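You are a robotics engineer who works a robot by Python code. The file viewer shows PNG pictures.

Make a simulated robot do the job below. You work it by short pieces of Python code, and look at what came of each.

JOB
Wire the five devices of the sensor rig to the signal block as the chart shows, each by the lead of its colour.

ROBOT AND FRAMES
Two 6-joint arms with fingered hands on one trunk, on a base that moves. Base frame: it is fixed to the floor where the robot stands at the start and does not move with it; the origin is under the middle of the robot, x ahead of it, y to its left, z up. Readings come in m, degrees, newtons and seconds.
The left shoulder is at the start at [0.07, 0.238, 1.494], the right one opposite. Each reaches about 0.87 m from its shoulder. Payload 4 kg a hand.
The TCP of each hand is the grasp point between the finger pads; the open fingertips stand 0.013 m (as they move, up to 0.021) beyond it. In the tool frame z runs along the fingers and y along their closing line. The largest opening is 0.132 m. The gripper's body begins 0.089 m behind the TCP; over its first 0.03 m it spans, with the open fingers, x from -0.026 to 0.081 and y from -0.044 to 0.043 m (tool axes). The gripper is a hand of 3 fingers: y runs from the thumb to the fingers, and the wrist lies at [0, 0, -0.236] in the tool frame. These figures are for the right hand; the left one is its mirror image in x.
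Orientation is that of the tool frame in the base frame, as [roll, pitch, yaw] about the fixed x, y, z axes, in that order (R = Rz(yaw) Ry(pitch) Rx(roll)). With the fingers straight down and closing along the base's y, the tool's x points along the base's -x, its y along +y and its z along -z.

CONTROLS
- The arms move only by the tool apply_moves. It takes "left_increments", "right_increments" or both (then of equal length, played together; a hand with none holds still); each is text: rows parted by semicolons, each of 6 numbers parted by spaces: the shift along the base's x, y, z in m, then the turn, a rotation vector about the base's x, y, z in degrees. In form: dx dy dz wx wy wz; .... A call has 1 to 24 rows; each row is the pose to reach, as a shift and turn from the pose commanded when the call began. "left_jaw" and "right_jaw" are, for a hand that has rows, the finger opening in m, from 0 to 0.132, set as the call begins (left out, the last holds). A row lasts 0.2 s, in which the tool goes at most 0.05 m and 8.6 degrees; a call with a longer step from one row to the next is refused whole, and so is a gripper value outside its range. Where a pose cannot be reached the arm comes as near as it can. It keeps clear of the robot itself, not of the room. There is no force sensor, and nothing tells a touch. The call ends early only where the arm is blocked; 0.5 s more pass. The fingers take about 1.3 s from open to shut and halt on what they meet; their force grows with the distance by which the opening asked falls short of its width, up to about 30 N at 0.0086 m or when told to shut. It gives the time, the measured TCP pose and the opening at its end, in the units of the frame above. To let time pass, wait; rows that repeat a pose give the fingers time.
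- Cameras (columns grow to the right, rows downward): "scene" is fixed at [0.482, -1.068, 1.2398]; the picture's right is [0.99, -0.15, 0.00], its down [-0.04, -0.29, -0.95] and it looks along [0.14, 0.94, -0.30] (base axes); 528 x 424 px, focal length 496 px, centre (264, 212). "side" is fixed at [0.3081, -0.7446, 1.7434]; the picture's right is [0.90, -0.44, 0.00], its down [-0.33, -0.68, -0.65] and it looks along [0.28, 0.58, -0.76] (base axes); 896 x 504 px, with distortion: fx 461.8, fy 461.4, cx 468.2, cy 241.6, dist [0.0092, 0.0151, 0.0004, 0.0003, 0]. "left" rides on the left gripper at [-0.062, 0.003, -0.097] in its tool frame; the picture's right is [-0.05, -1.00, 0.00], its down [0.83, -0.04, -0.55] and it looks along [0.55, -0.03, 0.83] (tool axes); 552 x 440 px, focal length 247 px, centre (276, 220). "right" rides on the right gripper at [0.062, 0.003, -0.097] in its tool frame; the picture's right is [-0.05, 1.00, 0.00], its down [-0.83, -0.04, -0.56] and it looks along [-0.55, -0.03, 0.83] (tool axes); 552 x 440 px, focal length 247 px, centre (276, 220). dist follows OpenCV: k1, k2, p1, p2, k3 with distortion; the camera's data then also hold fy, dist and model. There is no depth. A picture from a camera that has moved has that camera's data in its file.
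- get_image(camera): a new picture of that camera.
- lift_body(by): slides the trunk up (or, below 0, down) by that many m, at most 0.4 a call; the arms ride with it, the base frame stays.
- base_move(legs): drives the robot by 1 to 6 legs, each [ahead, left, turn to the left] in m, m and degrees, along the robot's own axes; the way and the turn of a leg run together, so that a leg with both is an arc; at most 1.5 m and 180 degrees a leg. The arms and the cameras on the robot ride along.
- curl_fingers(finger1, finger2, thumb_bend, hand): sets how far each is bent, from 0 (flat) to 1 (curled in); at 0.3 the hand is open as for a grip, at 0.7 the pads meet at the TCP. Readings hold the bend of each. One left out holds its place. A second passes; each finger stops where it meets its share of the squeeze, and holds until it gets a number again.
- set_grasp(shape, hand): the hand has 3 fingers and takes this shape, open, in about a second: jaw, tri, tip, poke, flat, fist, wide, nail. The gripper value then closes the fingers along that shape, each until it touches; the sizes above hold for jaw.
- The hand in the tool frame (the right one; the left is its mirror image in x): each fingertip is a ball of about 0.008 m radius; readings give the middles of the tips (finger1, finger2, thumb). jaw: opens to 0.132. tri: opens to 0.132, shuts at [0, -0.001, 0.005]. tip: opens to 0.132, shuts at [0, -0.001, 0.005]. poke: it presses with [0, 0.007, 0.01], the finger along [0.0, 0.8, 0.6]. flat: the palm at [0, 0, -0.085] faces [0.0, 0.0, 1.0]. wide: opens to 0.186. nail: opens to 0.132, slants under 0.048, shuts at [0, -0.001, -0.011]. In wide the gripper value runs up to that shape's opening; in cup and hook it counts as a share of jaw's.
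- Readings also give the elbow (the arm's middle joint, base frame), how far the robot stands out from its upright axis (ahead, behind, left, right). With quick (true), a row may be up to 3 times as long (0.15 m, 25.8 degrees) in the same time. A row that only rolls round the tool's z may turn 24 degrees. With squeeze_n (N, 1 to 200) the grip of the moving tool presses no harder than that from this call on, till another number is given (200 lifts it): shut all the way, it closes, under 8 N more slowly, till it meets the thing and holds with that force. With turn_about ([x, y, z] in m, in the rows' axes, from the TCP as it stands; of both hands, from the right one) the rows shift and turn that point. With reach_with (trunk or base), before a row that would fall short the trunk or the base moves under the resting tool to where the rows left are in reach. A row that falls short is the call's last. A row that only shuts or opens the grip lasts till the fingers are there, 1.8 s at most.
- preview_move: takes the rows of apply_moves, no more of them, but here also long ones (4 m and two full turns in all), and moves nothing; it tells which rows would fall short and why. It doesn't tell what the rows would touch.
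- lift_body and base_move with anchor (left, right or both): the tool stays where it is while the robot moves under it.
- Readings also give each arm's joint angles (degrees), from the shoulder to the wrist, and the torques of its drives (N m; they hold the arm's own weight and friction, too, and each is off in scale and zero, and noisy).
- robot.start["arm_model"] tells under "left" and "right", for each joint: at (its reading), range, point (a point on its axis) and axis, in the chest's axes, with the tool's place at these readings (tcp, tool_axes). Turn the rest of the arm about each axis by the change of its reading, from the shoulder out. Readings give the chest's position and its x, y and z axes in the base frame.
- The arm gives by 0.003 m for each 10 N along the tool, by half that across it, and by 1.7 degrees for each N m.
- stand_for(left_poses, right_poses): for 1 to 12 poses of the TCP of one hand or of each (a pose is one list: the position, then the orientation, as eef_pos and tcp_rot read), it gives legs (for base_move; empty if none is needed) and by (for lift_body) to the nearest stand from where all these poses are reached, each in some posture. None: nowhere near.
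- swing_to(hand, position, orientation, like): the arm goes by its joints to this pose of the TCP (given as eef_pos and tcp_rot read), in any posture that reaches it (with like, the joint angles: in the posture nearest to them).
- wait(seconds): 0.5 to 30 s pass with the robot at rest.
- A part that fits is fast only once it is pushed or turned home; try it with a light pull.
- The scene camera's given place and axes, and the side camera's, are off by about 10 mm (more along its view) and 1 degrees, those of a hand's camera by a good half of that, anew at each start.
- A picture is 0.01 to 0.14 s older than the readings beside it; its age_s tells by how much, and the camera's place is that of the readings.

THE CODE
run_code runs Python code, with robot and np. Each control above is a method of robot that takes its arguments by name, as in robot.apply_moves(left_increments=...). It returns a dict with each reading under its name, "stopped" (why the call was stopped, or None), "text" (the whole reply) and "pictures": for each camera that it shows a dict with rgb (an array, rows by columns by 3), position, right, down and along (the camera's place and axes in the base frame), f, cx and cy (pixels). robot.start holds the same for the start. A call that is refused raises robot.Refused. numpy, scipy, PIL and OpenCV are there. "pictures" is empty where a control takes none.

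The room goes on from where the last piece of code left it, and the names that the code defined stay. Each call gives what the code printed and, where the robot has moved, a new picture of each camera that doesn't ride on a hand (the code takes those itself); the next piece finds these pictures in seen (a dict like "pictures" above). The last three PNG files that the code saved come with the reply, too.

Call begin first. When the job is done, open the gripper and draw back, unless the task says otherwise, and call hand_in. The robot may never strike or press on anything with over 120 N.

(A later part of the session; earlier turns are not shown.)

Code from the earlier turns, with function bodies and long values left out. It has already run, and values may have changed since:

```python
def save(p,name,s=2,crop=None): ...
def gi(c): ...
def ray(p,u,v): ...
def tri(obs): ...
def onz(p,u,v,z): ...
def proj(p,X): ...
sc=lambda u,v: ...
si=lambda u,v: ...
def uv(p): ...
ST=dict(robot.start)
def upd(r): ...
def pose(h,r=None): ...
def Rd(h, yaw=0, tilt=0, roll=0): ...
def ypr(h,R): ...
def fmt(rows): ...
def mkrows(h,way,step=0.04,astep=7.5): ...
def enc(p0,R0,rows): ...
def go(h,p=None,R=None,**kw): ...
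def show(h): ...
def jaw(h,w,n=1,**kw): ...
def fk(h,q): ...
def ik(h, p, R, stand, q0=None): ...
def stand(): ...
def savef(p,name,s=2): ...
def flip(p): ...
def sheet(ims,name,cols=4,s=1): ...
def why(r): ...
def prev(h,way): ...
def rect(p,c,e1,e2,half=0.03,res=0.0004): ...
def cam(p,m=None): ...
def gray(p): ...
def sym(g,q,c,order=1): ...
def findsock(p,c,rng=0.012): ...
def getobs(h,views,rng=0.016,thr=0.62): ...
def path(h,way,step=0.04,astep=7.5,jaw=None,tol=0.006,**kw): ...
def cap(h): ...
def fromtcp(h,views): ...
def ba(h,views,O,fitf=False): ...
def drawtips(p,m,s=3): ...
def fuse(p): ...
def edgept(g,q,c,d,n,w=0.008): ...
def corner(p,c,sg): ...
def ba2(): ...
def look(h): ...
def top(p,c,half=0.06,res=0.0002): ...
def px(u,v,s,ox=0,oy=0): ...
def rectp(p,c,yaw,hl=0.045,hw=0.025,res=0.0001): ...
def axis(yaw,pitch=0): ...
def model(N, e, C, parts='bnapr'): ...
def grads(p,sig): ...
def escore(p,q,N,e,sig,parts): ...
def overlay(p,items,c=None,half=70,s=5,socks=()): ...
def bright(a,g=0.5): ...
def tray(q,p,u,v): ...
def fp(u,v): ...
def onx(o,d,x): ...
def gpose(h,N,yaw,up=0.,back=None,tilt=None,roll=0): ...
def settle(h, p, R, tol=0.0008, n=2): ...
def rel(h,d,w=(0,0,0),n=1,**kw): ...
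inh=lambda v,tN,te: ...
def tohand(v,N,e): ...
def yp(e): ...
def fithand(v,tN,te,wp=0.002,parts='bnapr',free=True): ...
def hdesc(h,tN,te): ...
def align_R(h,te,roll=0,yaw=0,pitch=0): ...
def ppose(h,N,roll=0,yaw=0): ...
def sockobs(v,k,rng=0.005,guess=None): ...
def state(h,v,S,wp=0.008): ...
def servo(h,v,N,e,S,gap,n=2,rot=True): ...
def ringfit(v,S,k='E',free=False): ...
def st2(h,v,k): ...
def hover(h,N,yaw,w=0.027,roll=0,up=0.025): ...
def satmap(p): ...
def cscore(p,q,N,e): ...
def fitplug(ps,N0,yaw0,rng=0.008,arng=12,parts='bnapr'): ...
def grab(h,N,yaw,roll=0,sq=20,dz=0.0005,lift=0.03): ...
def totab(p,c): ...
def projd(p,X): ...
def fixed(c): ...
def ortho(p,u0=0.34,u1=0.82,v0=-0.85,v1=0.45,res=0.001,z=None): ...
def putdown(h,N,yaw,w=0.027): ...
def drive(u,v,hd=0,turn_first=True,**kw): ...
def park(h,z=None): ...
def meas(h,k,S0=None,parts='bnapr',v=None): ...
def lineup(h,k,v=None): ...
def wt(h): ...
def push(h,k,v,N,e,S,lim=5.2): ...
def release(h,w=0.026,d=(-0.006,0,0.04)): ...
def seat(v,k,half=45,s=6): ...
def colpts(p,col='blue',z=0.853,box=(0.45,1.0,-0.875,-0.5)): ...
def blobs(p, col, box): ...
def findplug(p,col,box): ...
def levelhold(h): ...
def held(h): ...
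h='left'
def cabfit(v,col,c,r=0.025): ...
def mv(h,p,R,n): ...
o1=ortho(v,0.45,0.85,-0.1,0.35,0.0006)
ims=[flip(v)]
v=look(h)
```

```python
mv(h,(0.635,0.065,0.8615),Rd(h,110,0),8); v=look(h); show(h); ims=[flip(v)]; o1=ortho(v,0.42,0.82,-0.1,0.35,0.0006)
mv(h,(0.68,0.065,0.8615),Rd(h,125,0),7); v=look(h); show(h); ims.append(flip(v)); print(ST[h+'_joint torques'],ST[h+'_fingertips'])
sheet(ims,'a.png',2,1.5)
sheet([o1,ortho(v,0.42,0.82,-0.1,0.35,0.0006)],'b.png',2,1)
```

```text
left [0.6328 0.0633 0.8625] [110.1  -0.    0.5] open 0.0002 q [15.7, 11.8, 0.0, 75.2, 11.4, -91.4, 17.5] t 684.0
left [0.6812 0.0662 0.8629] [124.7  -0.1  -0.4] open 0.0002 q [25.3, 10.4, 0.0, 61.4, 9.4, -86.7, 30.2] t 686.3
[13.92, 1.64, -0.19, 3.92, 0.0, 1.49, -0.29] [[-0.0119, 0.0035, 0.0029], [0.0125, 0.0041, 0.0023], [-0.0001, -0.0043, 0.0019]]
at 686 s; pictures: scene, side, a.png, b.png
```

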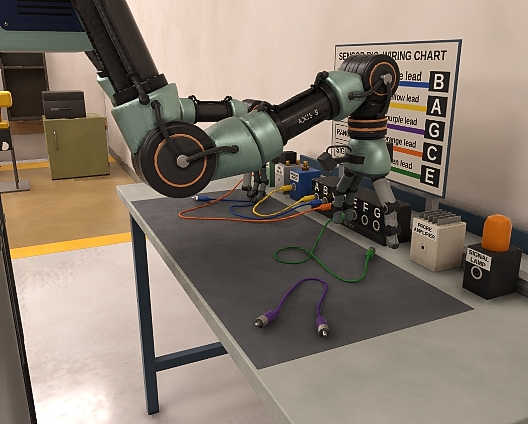

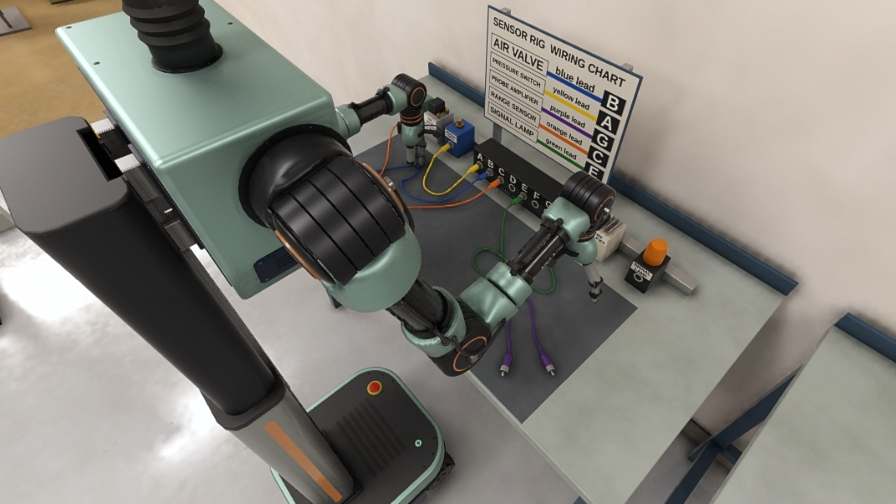

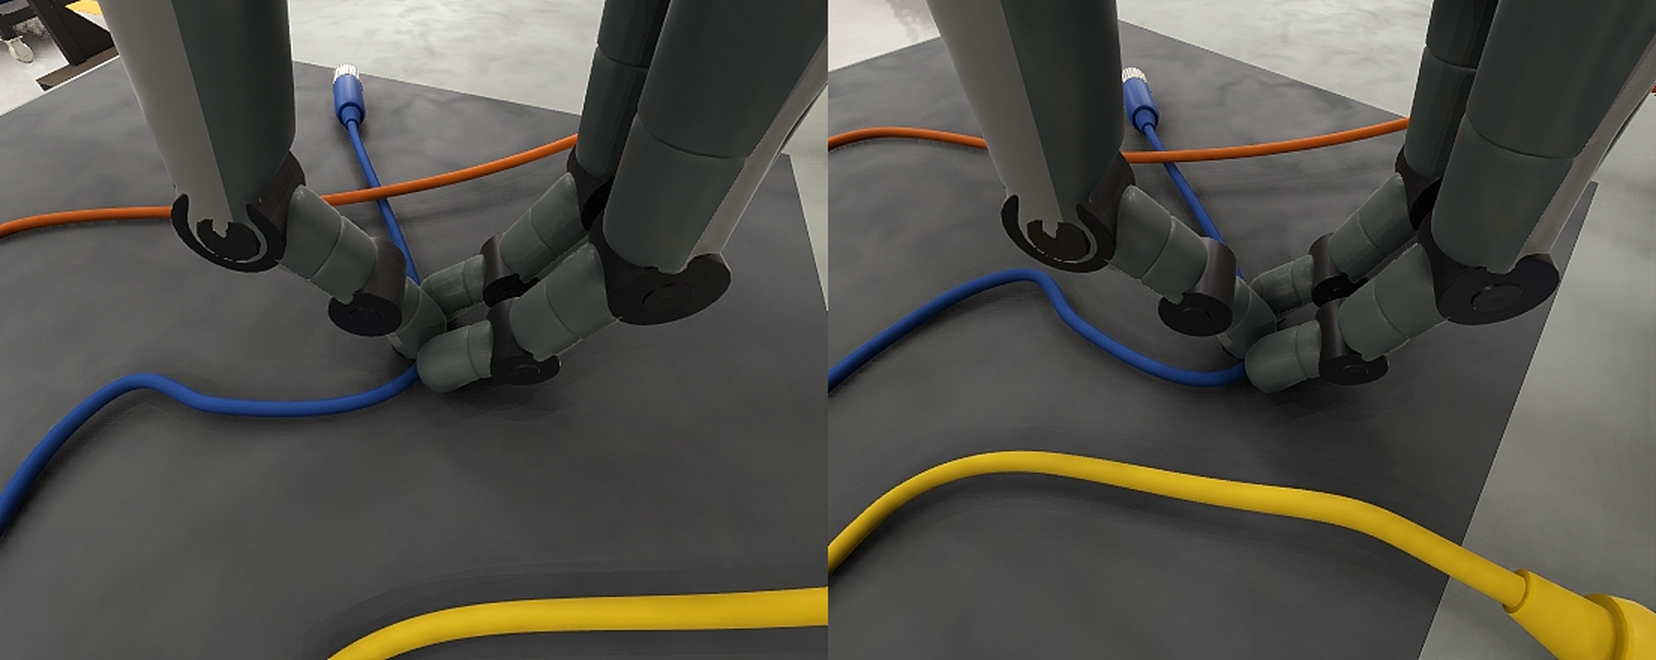

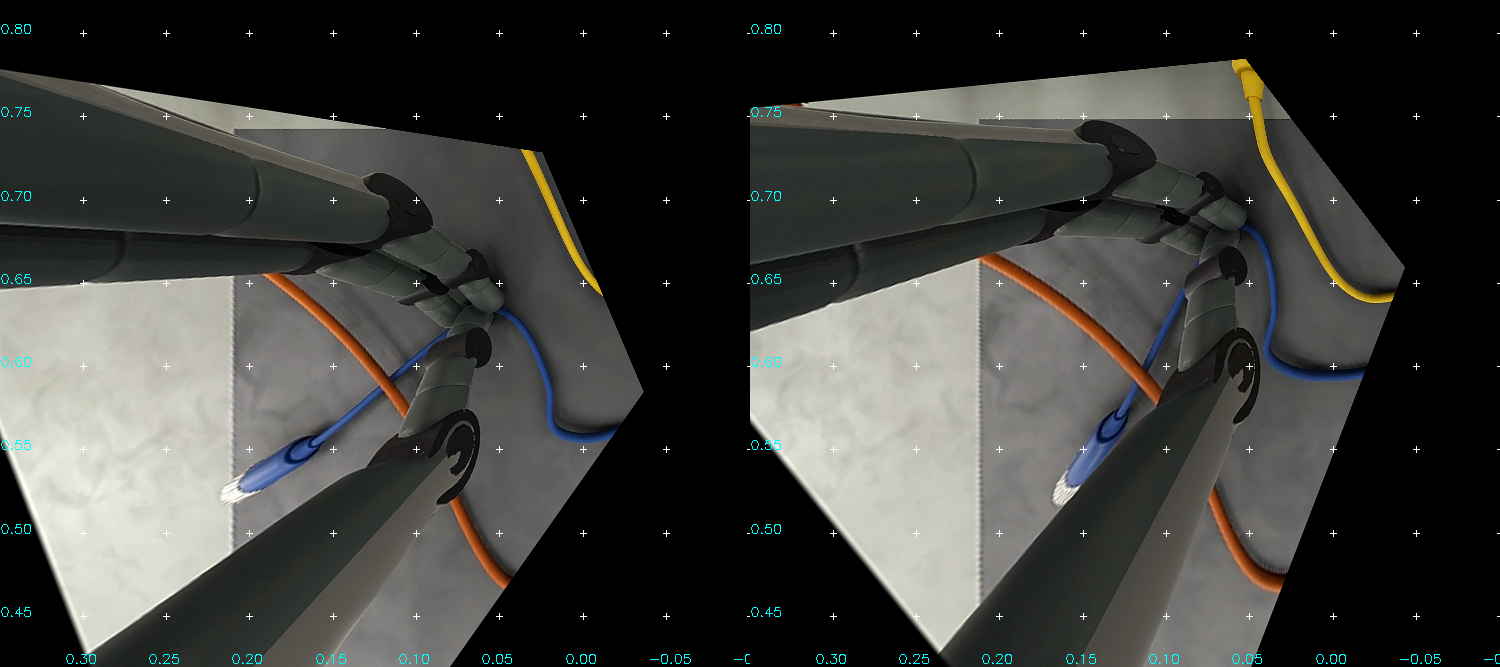

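```python
mv(h,(0.66,0.11,0.8622),Rd(h,105,0),6)
rel(h,(0,0,0.0015),n=2,left_jaw=0.005,squeeze_n=8); upd(robot.wait(seconds=1.5))
v=look(h); show(h); ims=[flip(v)]; o1=ortho(v,0.42,0.82,-0.05,0.42,0.0006);print(ST[h+'_fingertips'])
mv(h,(0.685,0.165,0.8635),Rd(h,90,0),8); upd(robot.wait(seconds=1.5)); v=look(h); show(h); ims.append(flip(v)); print(ST[h+'_joint torques'],ST[h+'_fingertips'])
sheet(ims,'a.png',2,1.5)
sheet([o1,ortho(v,0.42,0.82,-0.05,0.42,0.0006)],'b.png',2,1)
```

```text
left [0.6629 0.1095 0.863 ] [105.6  -0.   -0.1] open 0.0028 q [22.3, 16.0, 0.0, 64.3, 14.8, -87.3, 9.1] t 691.0
[[-0.0114, 0.0044, 0.0031], [0.0115, 0.0051, 0.0038], [0.0001, -0.0071, 0.0019]]
left [0.6821 0.1636 0.8629] [90.  -0.3  0.1] open 0.0024 q [30.2, 20.3, 0.0, 49.9, 18.0, -82.2, -12.8] t 695.0
[13.59, 4.95, -0.29, 3.27, -0.64, 0.77, -0.26] [[-0.0118, 0.0059, 0.0033], [0.0116, 0.0062, 0.0036], [0.0002, -0.0088, 0.0029]]
at 695 s; pictures: scene, side, a.png, b.png
```

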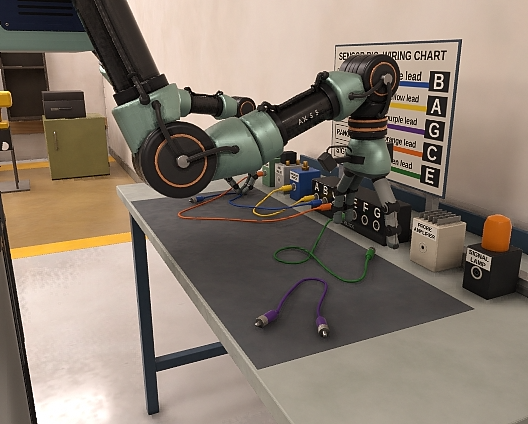

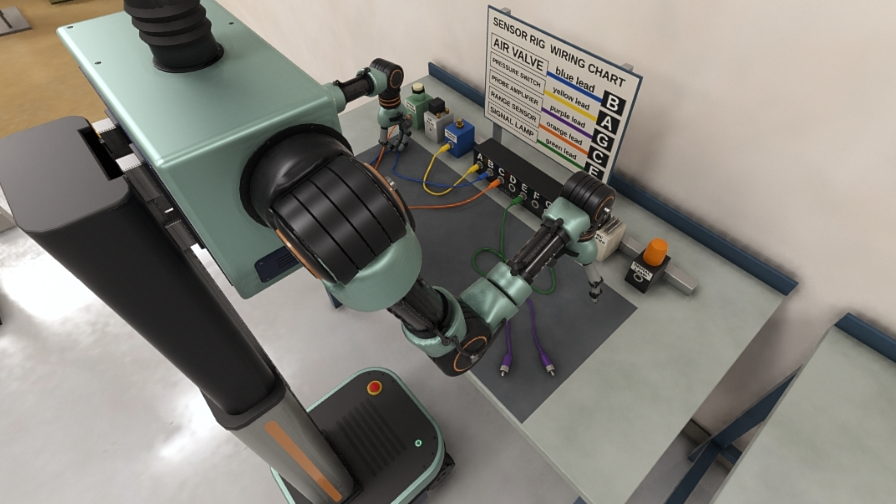

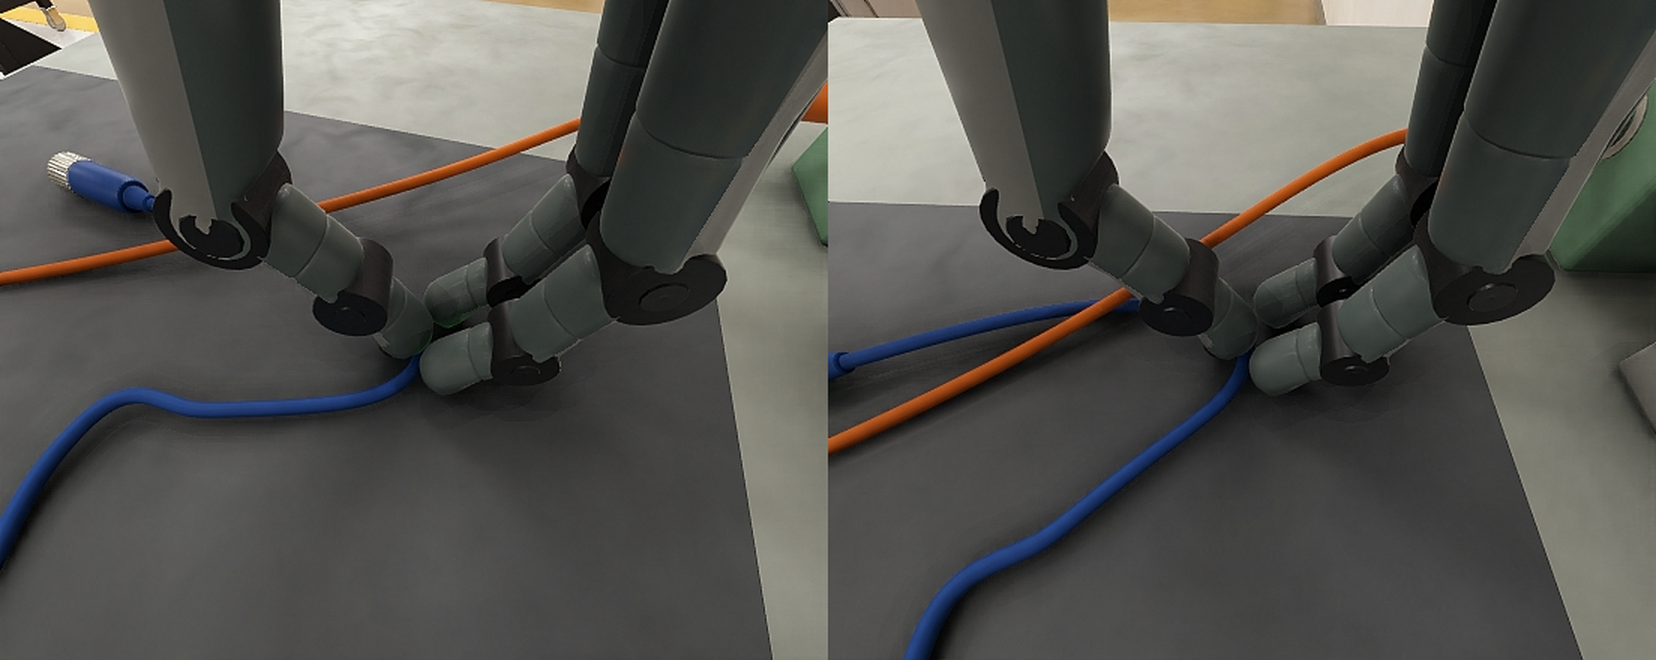

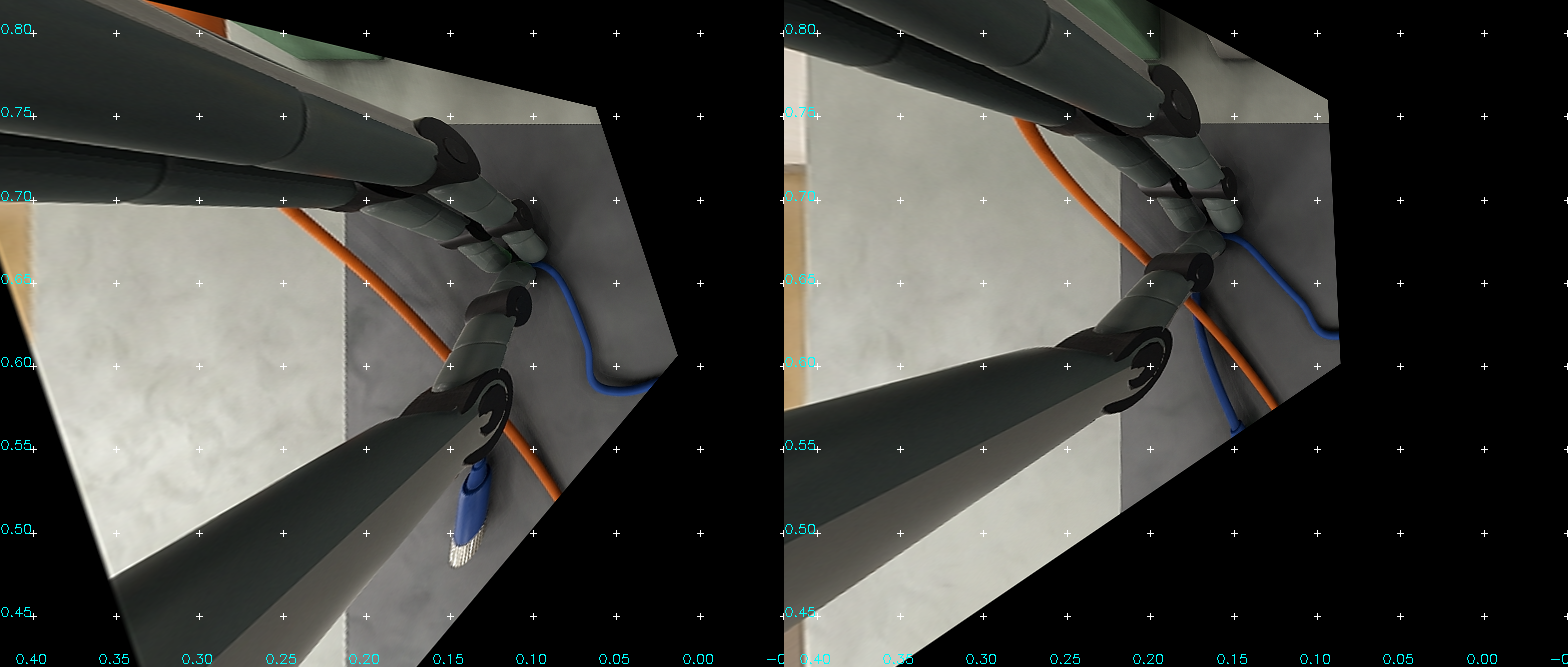

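```python
mv(h,(0.64,0.125,0.8640),Rd(h,90,0),6)
rel(h,(0,0,0.008),n=2,left_jaw=0.03,squeeze_n=20); rel(h,(0,0,0.05),n=3)
go(h,(0.56,0.15,0.96),Rd(h,110,0),jaw=0.07)
ims=[]
for i in range(3):
    v=look(h); print(ST['time'] if 'time' in ST else '',findplug(v,'blue',(0.38,0.8,0.05,0.42))[:1]); ims.append(ortho(v,0.35,0.8,-0.05,0.45,0.0008)); upd(robot.wait(seconds=1.5))
sheet(ims,'a.png',3,1); save(flip(v),'b.png',1.5)
```

```text
700.8 [(array([0.462 , 0.0796, 0.8574]), np.float64(-159.33419943095763), np.float64(0.550208340069044))]
704.1 [(array([0.451 , 0.0611, 0.8574]), np.float64(-155.61659841088766), np.float64(0.6006685449388249))]
706.1 [(array([0.451 , 0.0611, 0.8574]), np.float64(-155.55833422544725), np.float64(0.5995526675100586))]
at 708 s; pictures: scene, side, a.png, b.png
```

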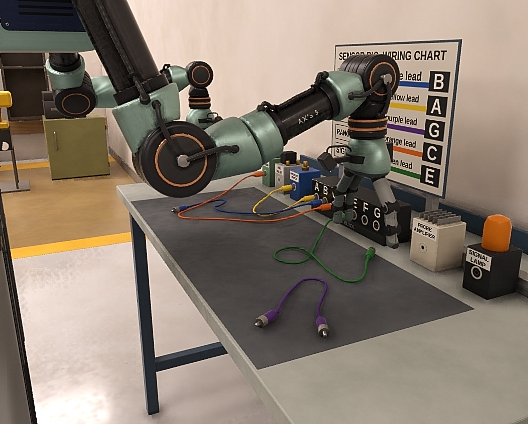

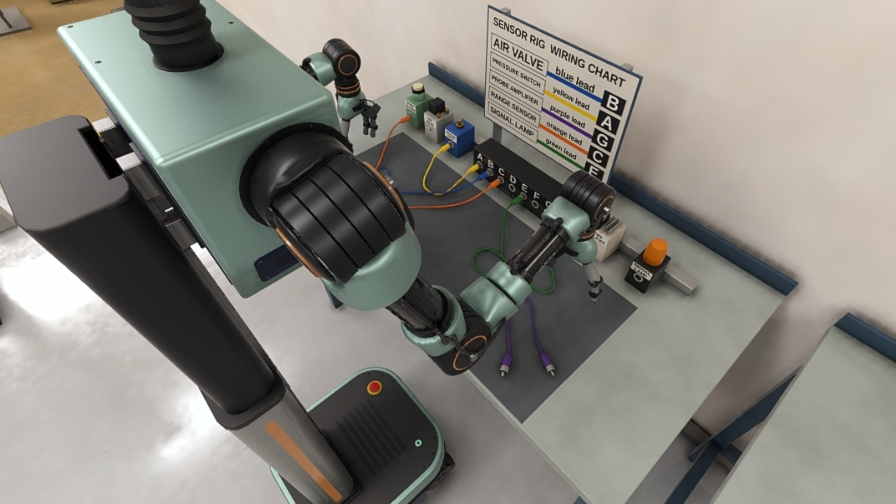

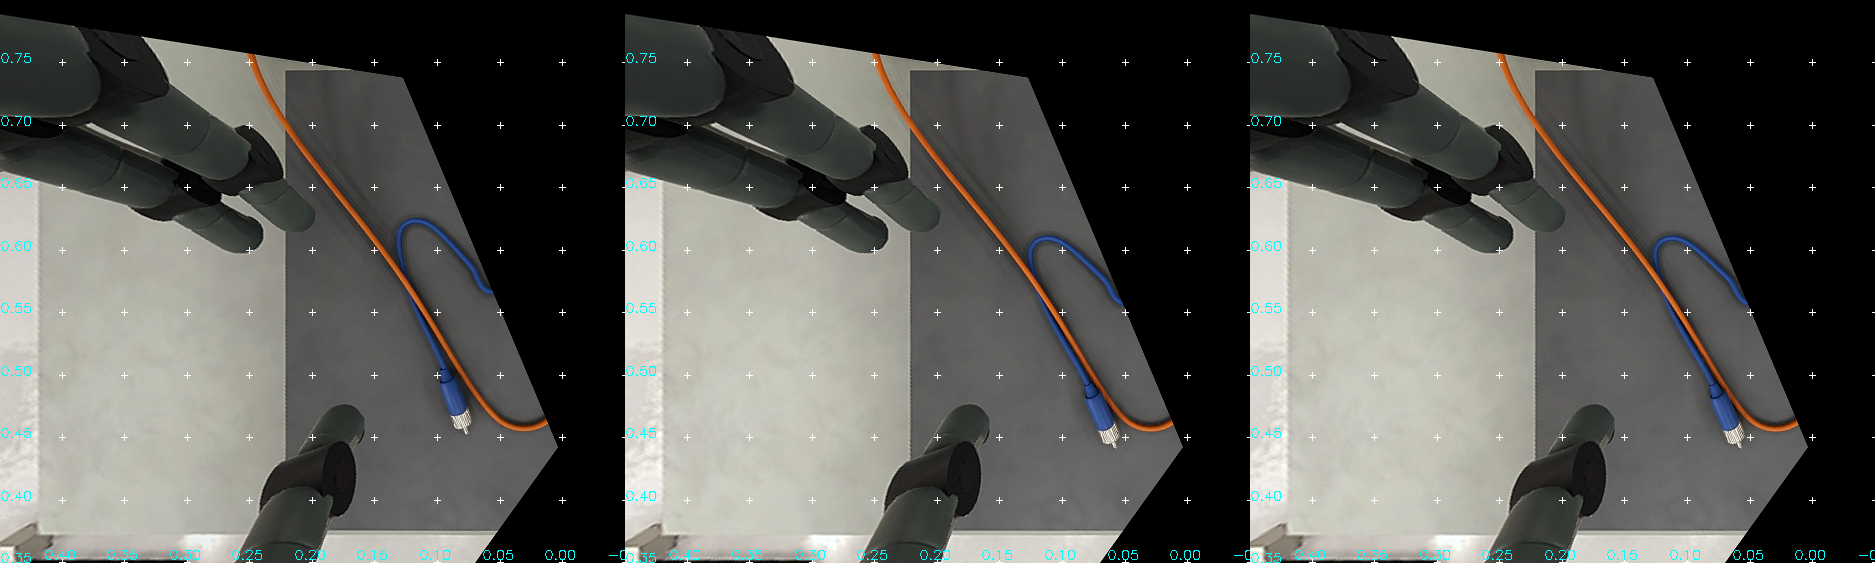

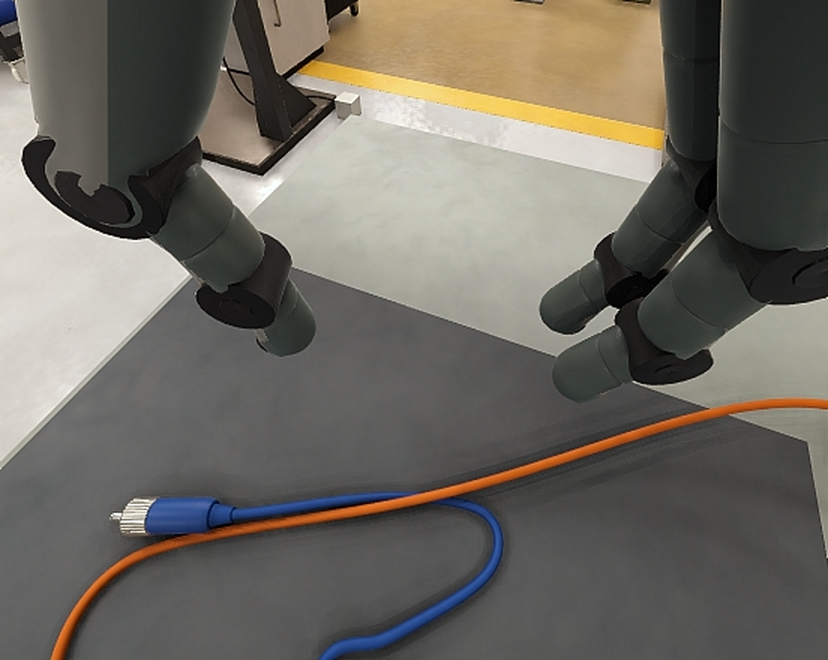

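```python
go(h,(0.612,0.106,0.89),Rd(h,90,0),jaw=0.022)
v=look(h); show(h); ims=[flip(v)]; o1=ortho(v,0.42,0.82,-0.05,0.3,0.0006,z=0.853)
print(cabfit(v,'blue',(0.612,0.106),0.012))
sheet(ims,'a.png',1,1.5); save(o1,'b.png',1)
```

```text
left [0.6133 0.1059 0.8885] [89.7  0.3  0.4] open 0.0213 q [11.6, 19.1, 0.0, 83.2, 18.5, -95.3, -2.0] t 709.3
(array([0.6088, 0.107 ]), np.float64(73.31339311206241), 241)
at 709 s; pictures: scene, side, a.png, b.png
```

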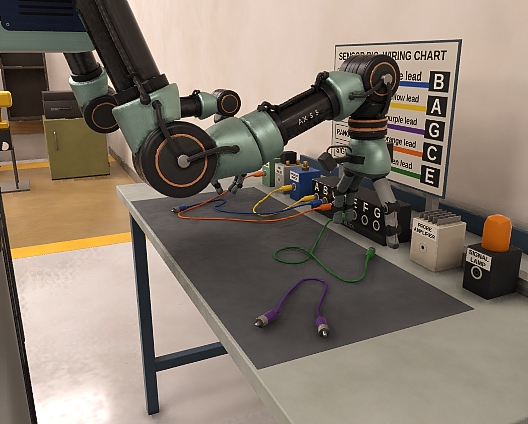

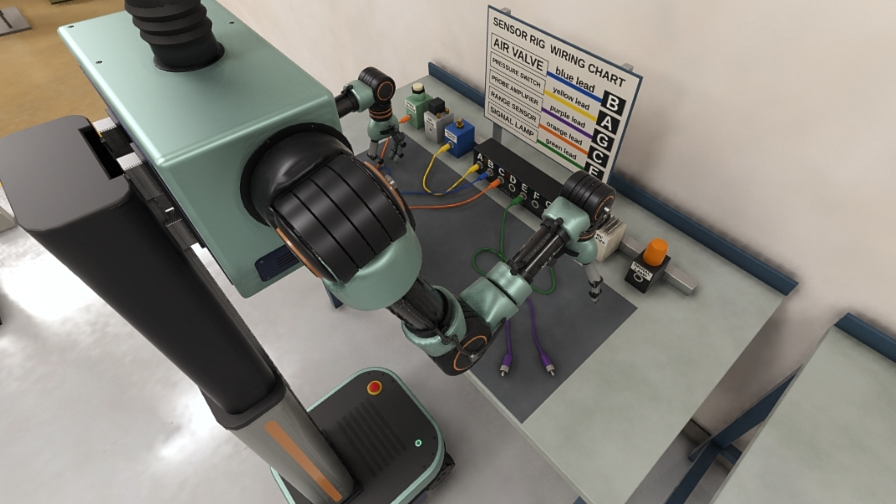

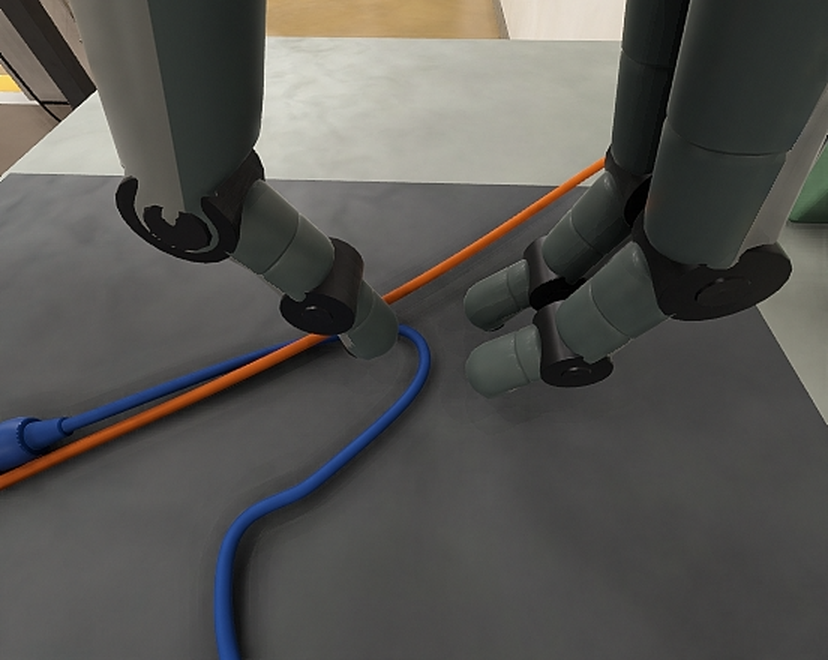

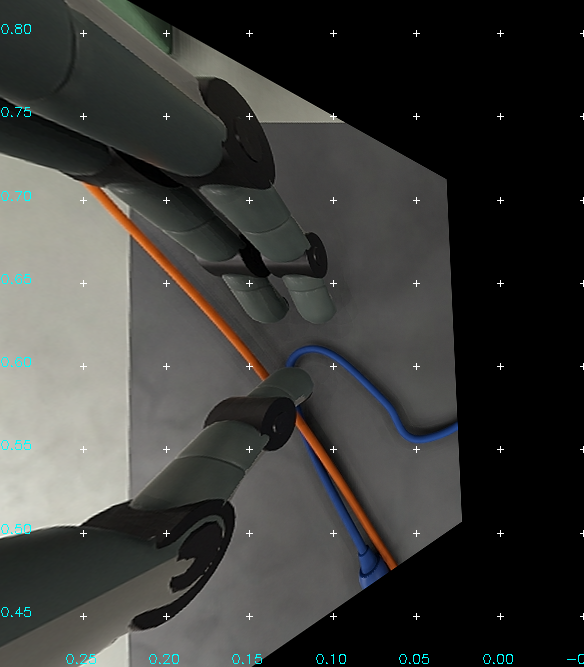

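```python
mv(h,(0.610,0.105,0.8632),Rd(h,90,0),4)
mv(h,(0.665,0.12,0.8632),Rd(h,70,0),7); v=look(h); show(h); ims=[flip(v)]
mv(h,(0.72,0.122,0.8635),Rd(h,35,0),8); v=look(h); show(h); ims.append(flip(v)); print(ST[h+'_joint torques'])
sheet(ims,'a.png',2,1.5)
s=fixed('scene'); save(s['rgb'][150:260,150:350],'b.png',6)
```

```text
left [0.6661 0.1184 0.8644] [70.   0.1  0.2] open 0.0214 q [23.6, 16.8, 0.0, 62.3, 15.2, -86.9, -27.2] t 713.1
left [0.7202 0.1232 0.8642] [35.1 -0.1 -0. ] open 0.0228 q [38.9, 14.5, 0.0, 38.2, 11.6, -78.3, -66.0] t 715.7
[15.64, 2.13, -0.32, 3.65, 0.0, 0.89, -0.23]
at 716 s; pictures: scene, side, a.png, b.png
```

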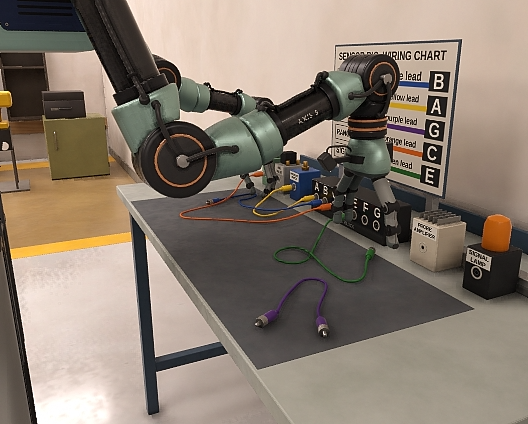

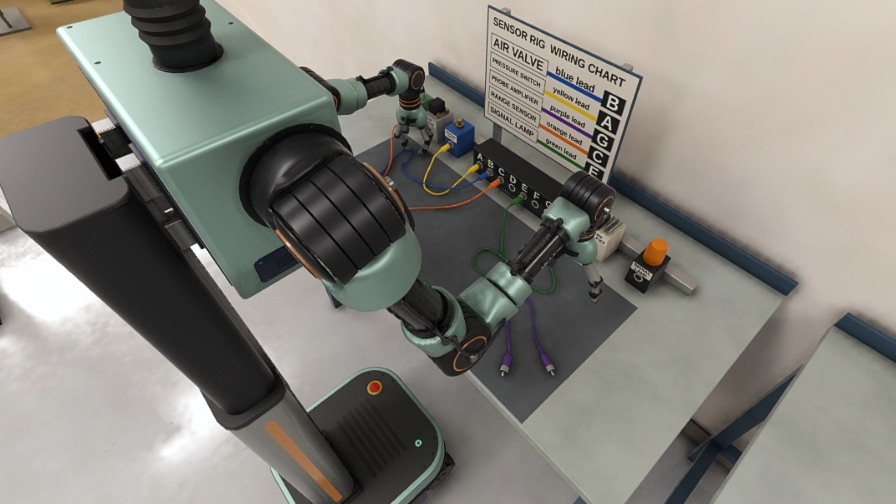

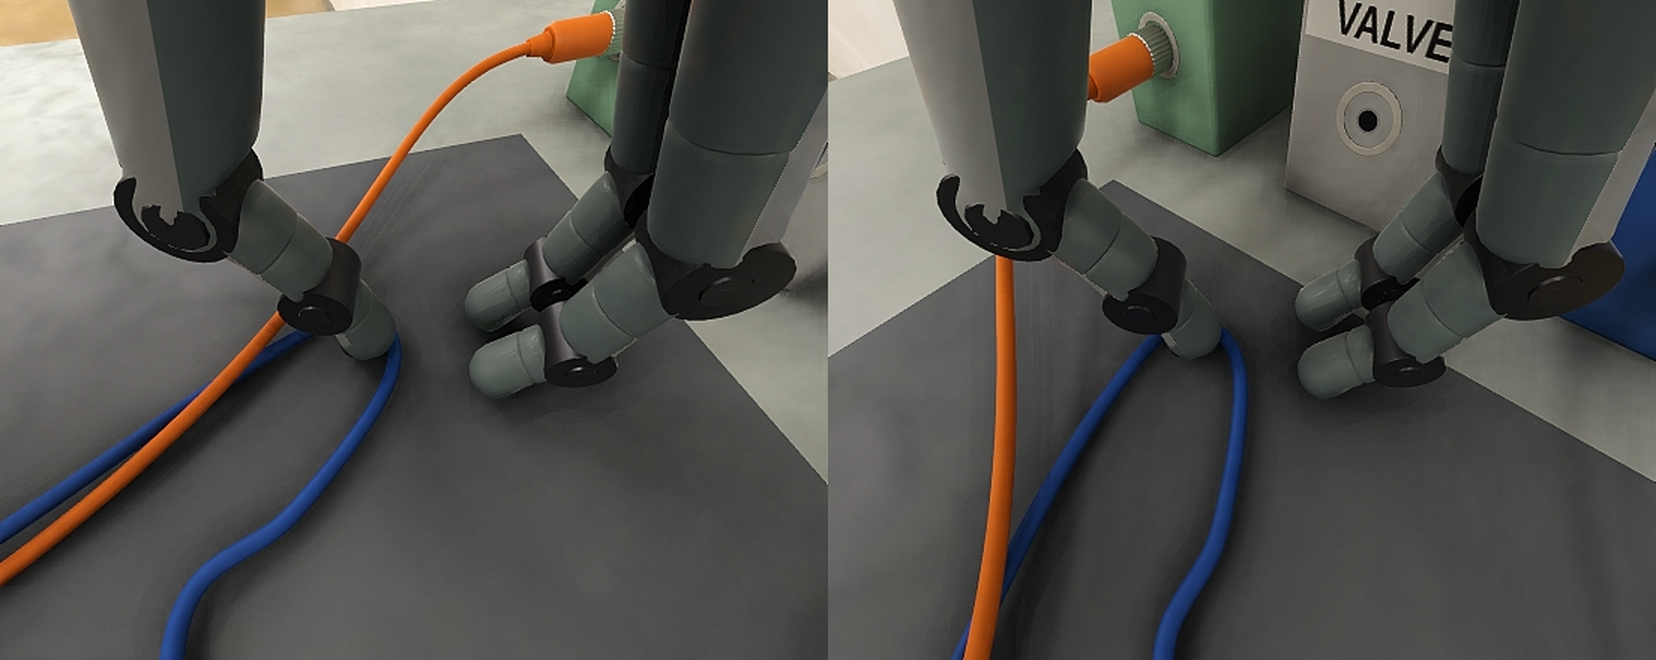

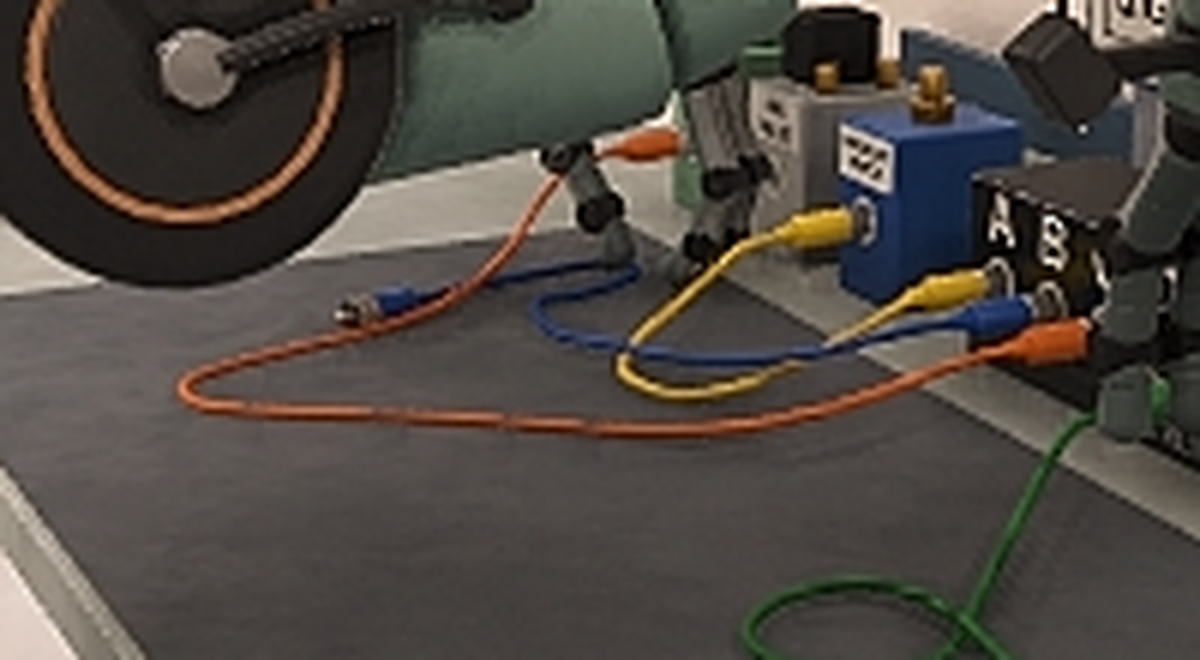

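```python
rel(h,(0,0,0.012),n=2); rel(h,(0,0,0.035),n=2)
go(h,(0.675,0.19,0.905),Rd(h,35,0),jaw=0.03)
v=look(h); show(h); print(cabfit(v,'orange',(0.68,0.195),0.03))
save(flip(v),'a.png',1.5)
s=fixed('scene'); save(s['rgb'][150:260,150:350],'b.png',6)
save(ortho(v,0.55,0.82,0.05,0.32,0.0005,z=0.868),'c.png',1)
```

```text
left [0.6752 0.1918 0.9067] [34.9  0.1 -0.2] open 0.0297 q [27.7, 25.2, 0.0, 59.4, 22.3, -89.2, -67.3] t 719.1
(array([0.6763, 0.2   ]), np.float64(36.405571297095214), 808)
at 720 s; pictures: scene, side, a.png, b.png, c.png
```

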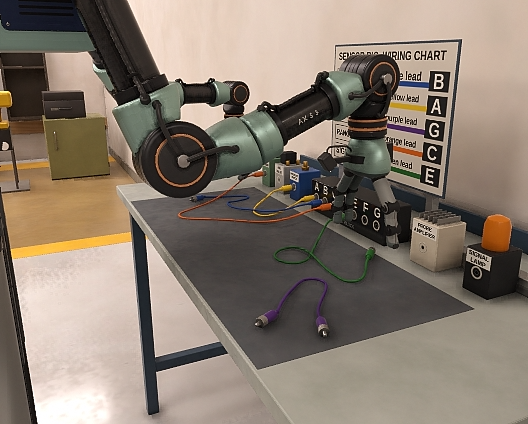

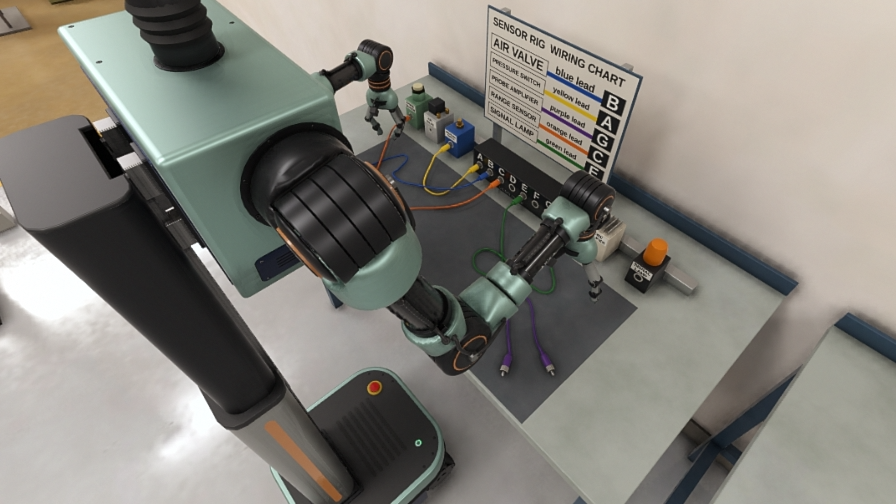

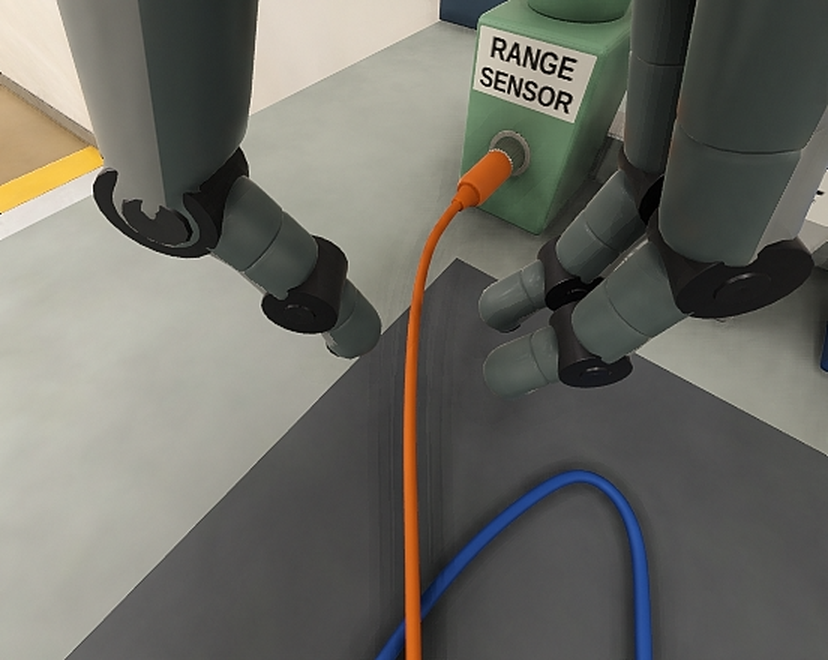

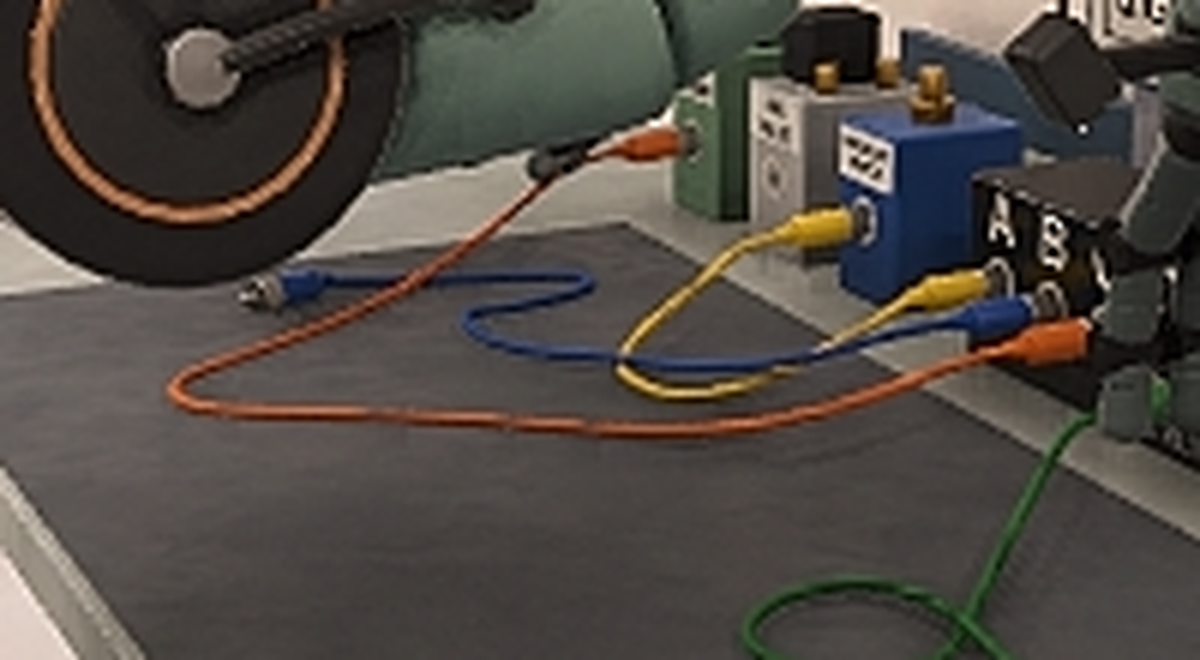

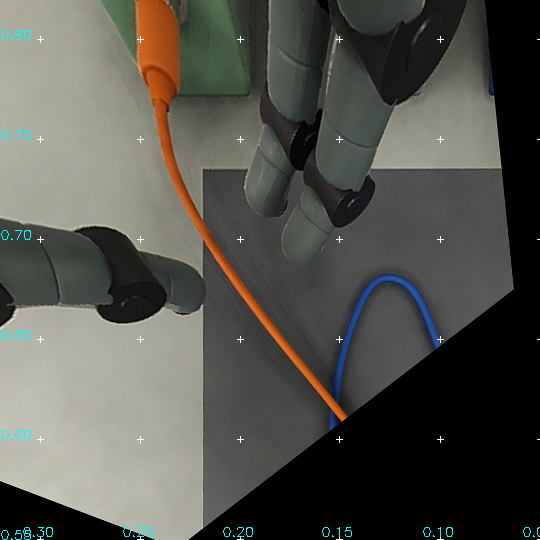

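```python
mv(h,(0.688,0.208,0.8640),Rd(h,33,0),5)
jaw(h,0.0,n=2,squeeze_n=10); v=look(h); show(h); ims=[flip(v)]
rel(h,(-0.01,-0.005,0.03),n=4); v=look(h); show(h); ims.append(flip(v)); print(ST[h+'_joint torques'],ST[h+'_fingertips'])
sheet(ims,'a.png',2,1.5)
s=fixed('scene'); save(s['rgb'][150:260,150:350],'b.png',6)
```

```text
left [0.6889 0.2084 0.8645] [33.1  0.1  0. ] open 0.0003 q [36.4, 23.3, 0.0, 38.1, 19.1, -77.4, -75.0] t 723.8
left [0.6786 0.2022 0.8899] [33.2 -0.2 -0. ] open 0.0 q [30.2, 25.1, 0.0, 52.6, 21.6, -85.6, -71.3] t 725.5
[17.35, 5.33, -0.24, 5.08, -0.01, 0.33, -0.28] [[-0.0122, 0.0011, 0.0036], [0.0121, 0.0021, 0.0041], [-0.0002, -0.0048, 0.0024]]
at 726 s; pictures: scene, side, a.png, b.png
```

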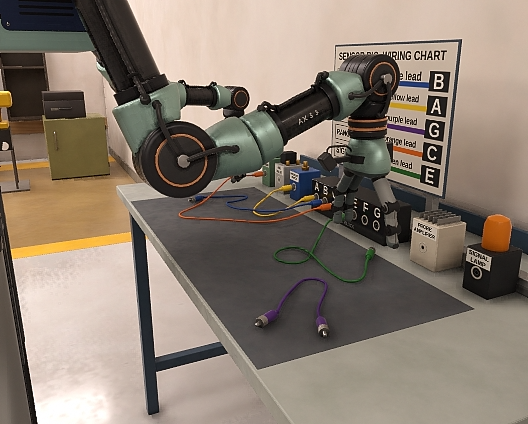

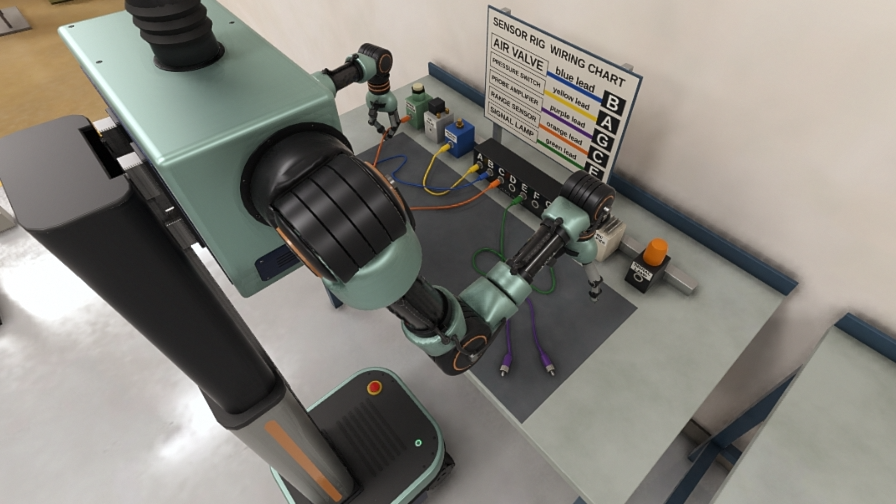

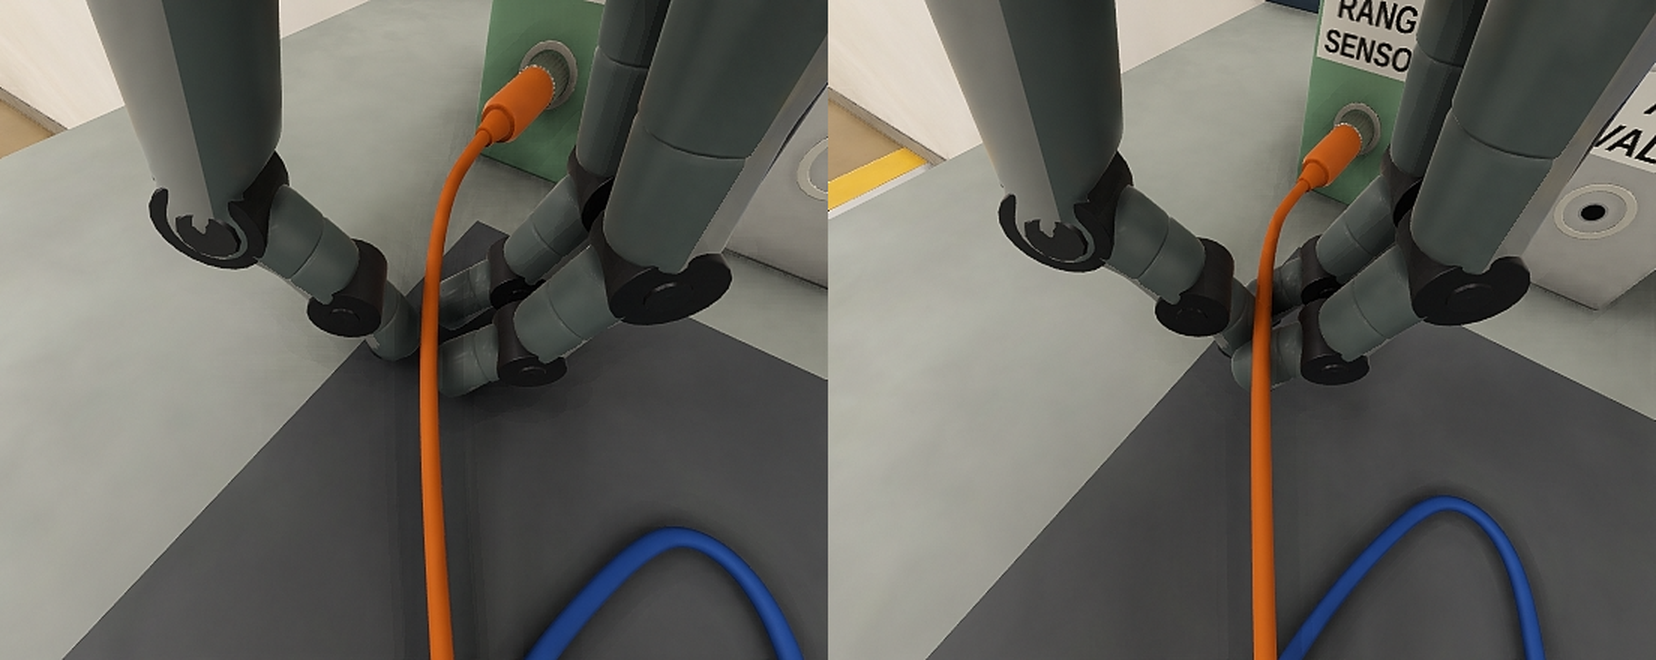

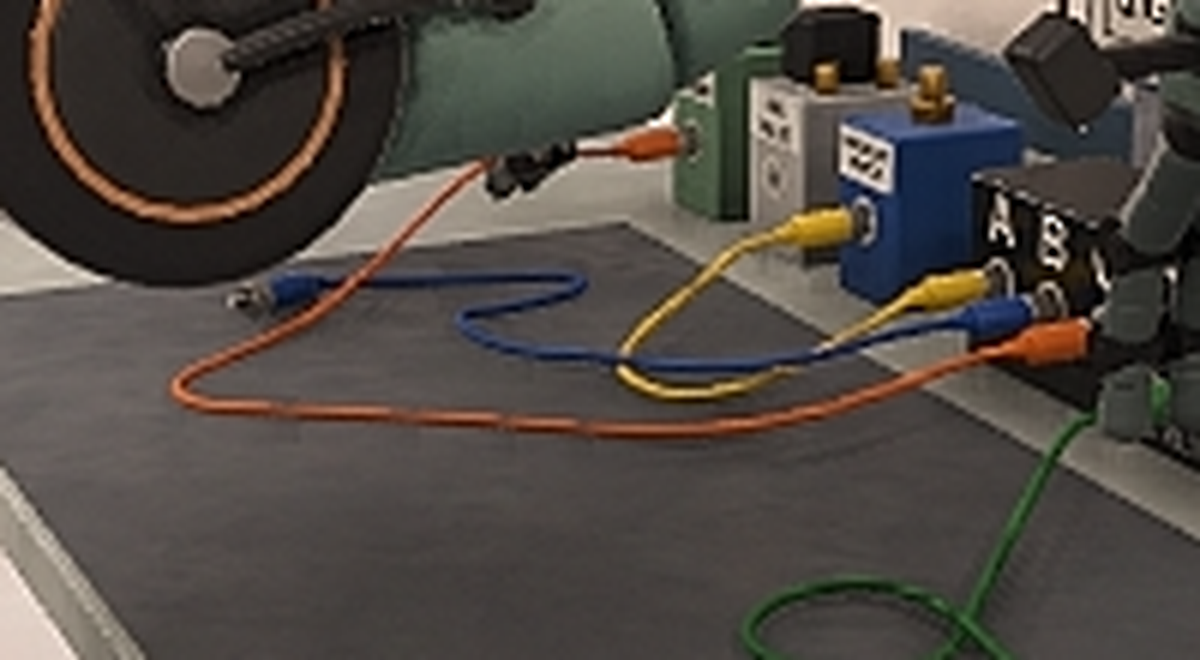

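```python
mv(h,(0.58,0.17,0.898),Rd(h,20,0),9); v=look(h); show(h); ims=[flip(v)]; o1=ortho(v,0.38,0.75,-0.05,0.3,0.0006)
mv(h,(0.51,0.165,0.895),Rd(h,10,0),7); v=look(h); show(h); ims.append(flip(v)); print(ST[h+'_joint torques'],ST[h+'_fingertips'])
sheet(ims,'a.png',2,1.5)
s=fixed('scene'); save(s['rgb'][150:260,150:350],'b.png',6)
sheet([o1,ortho(v,0.38,0.75,-0.05,0.3,0.0006)],'c.png',2,1)
```

```text
left [0.581  0.1704 0.8984] [20.  -0.1 -0.2] open 0.0 q [5.9, 31.5, 0.0, 86.1, 31.5, -92.7, -71.7] t 728.3
left [0.509  0.1659 0.8961] [10.   0.1  0. ] open 0.0 q [-10.0, 39.5, 0.0, 100.4, 38.6, -87.9, -73.0] t 730.5
[6.95, 6.8, -0.29, 4.31, -0.02, 0.21, -0.28] [[-0.0122, 0.0011, 0.0036], [0.0121, 0.0021, 0.0041], [-0.0002, -0.0048, 0.0024]]
at 731 s; pictures: scene, side, a.png, b.png, c.png
```

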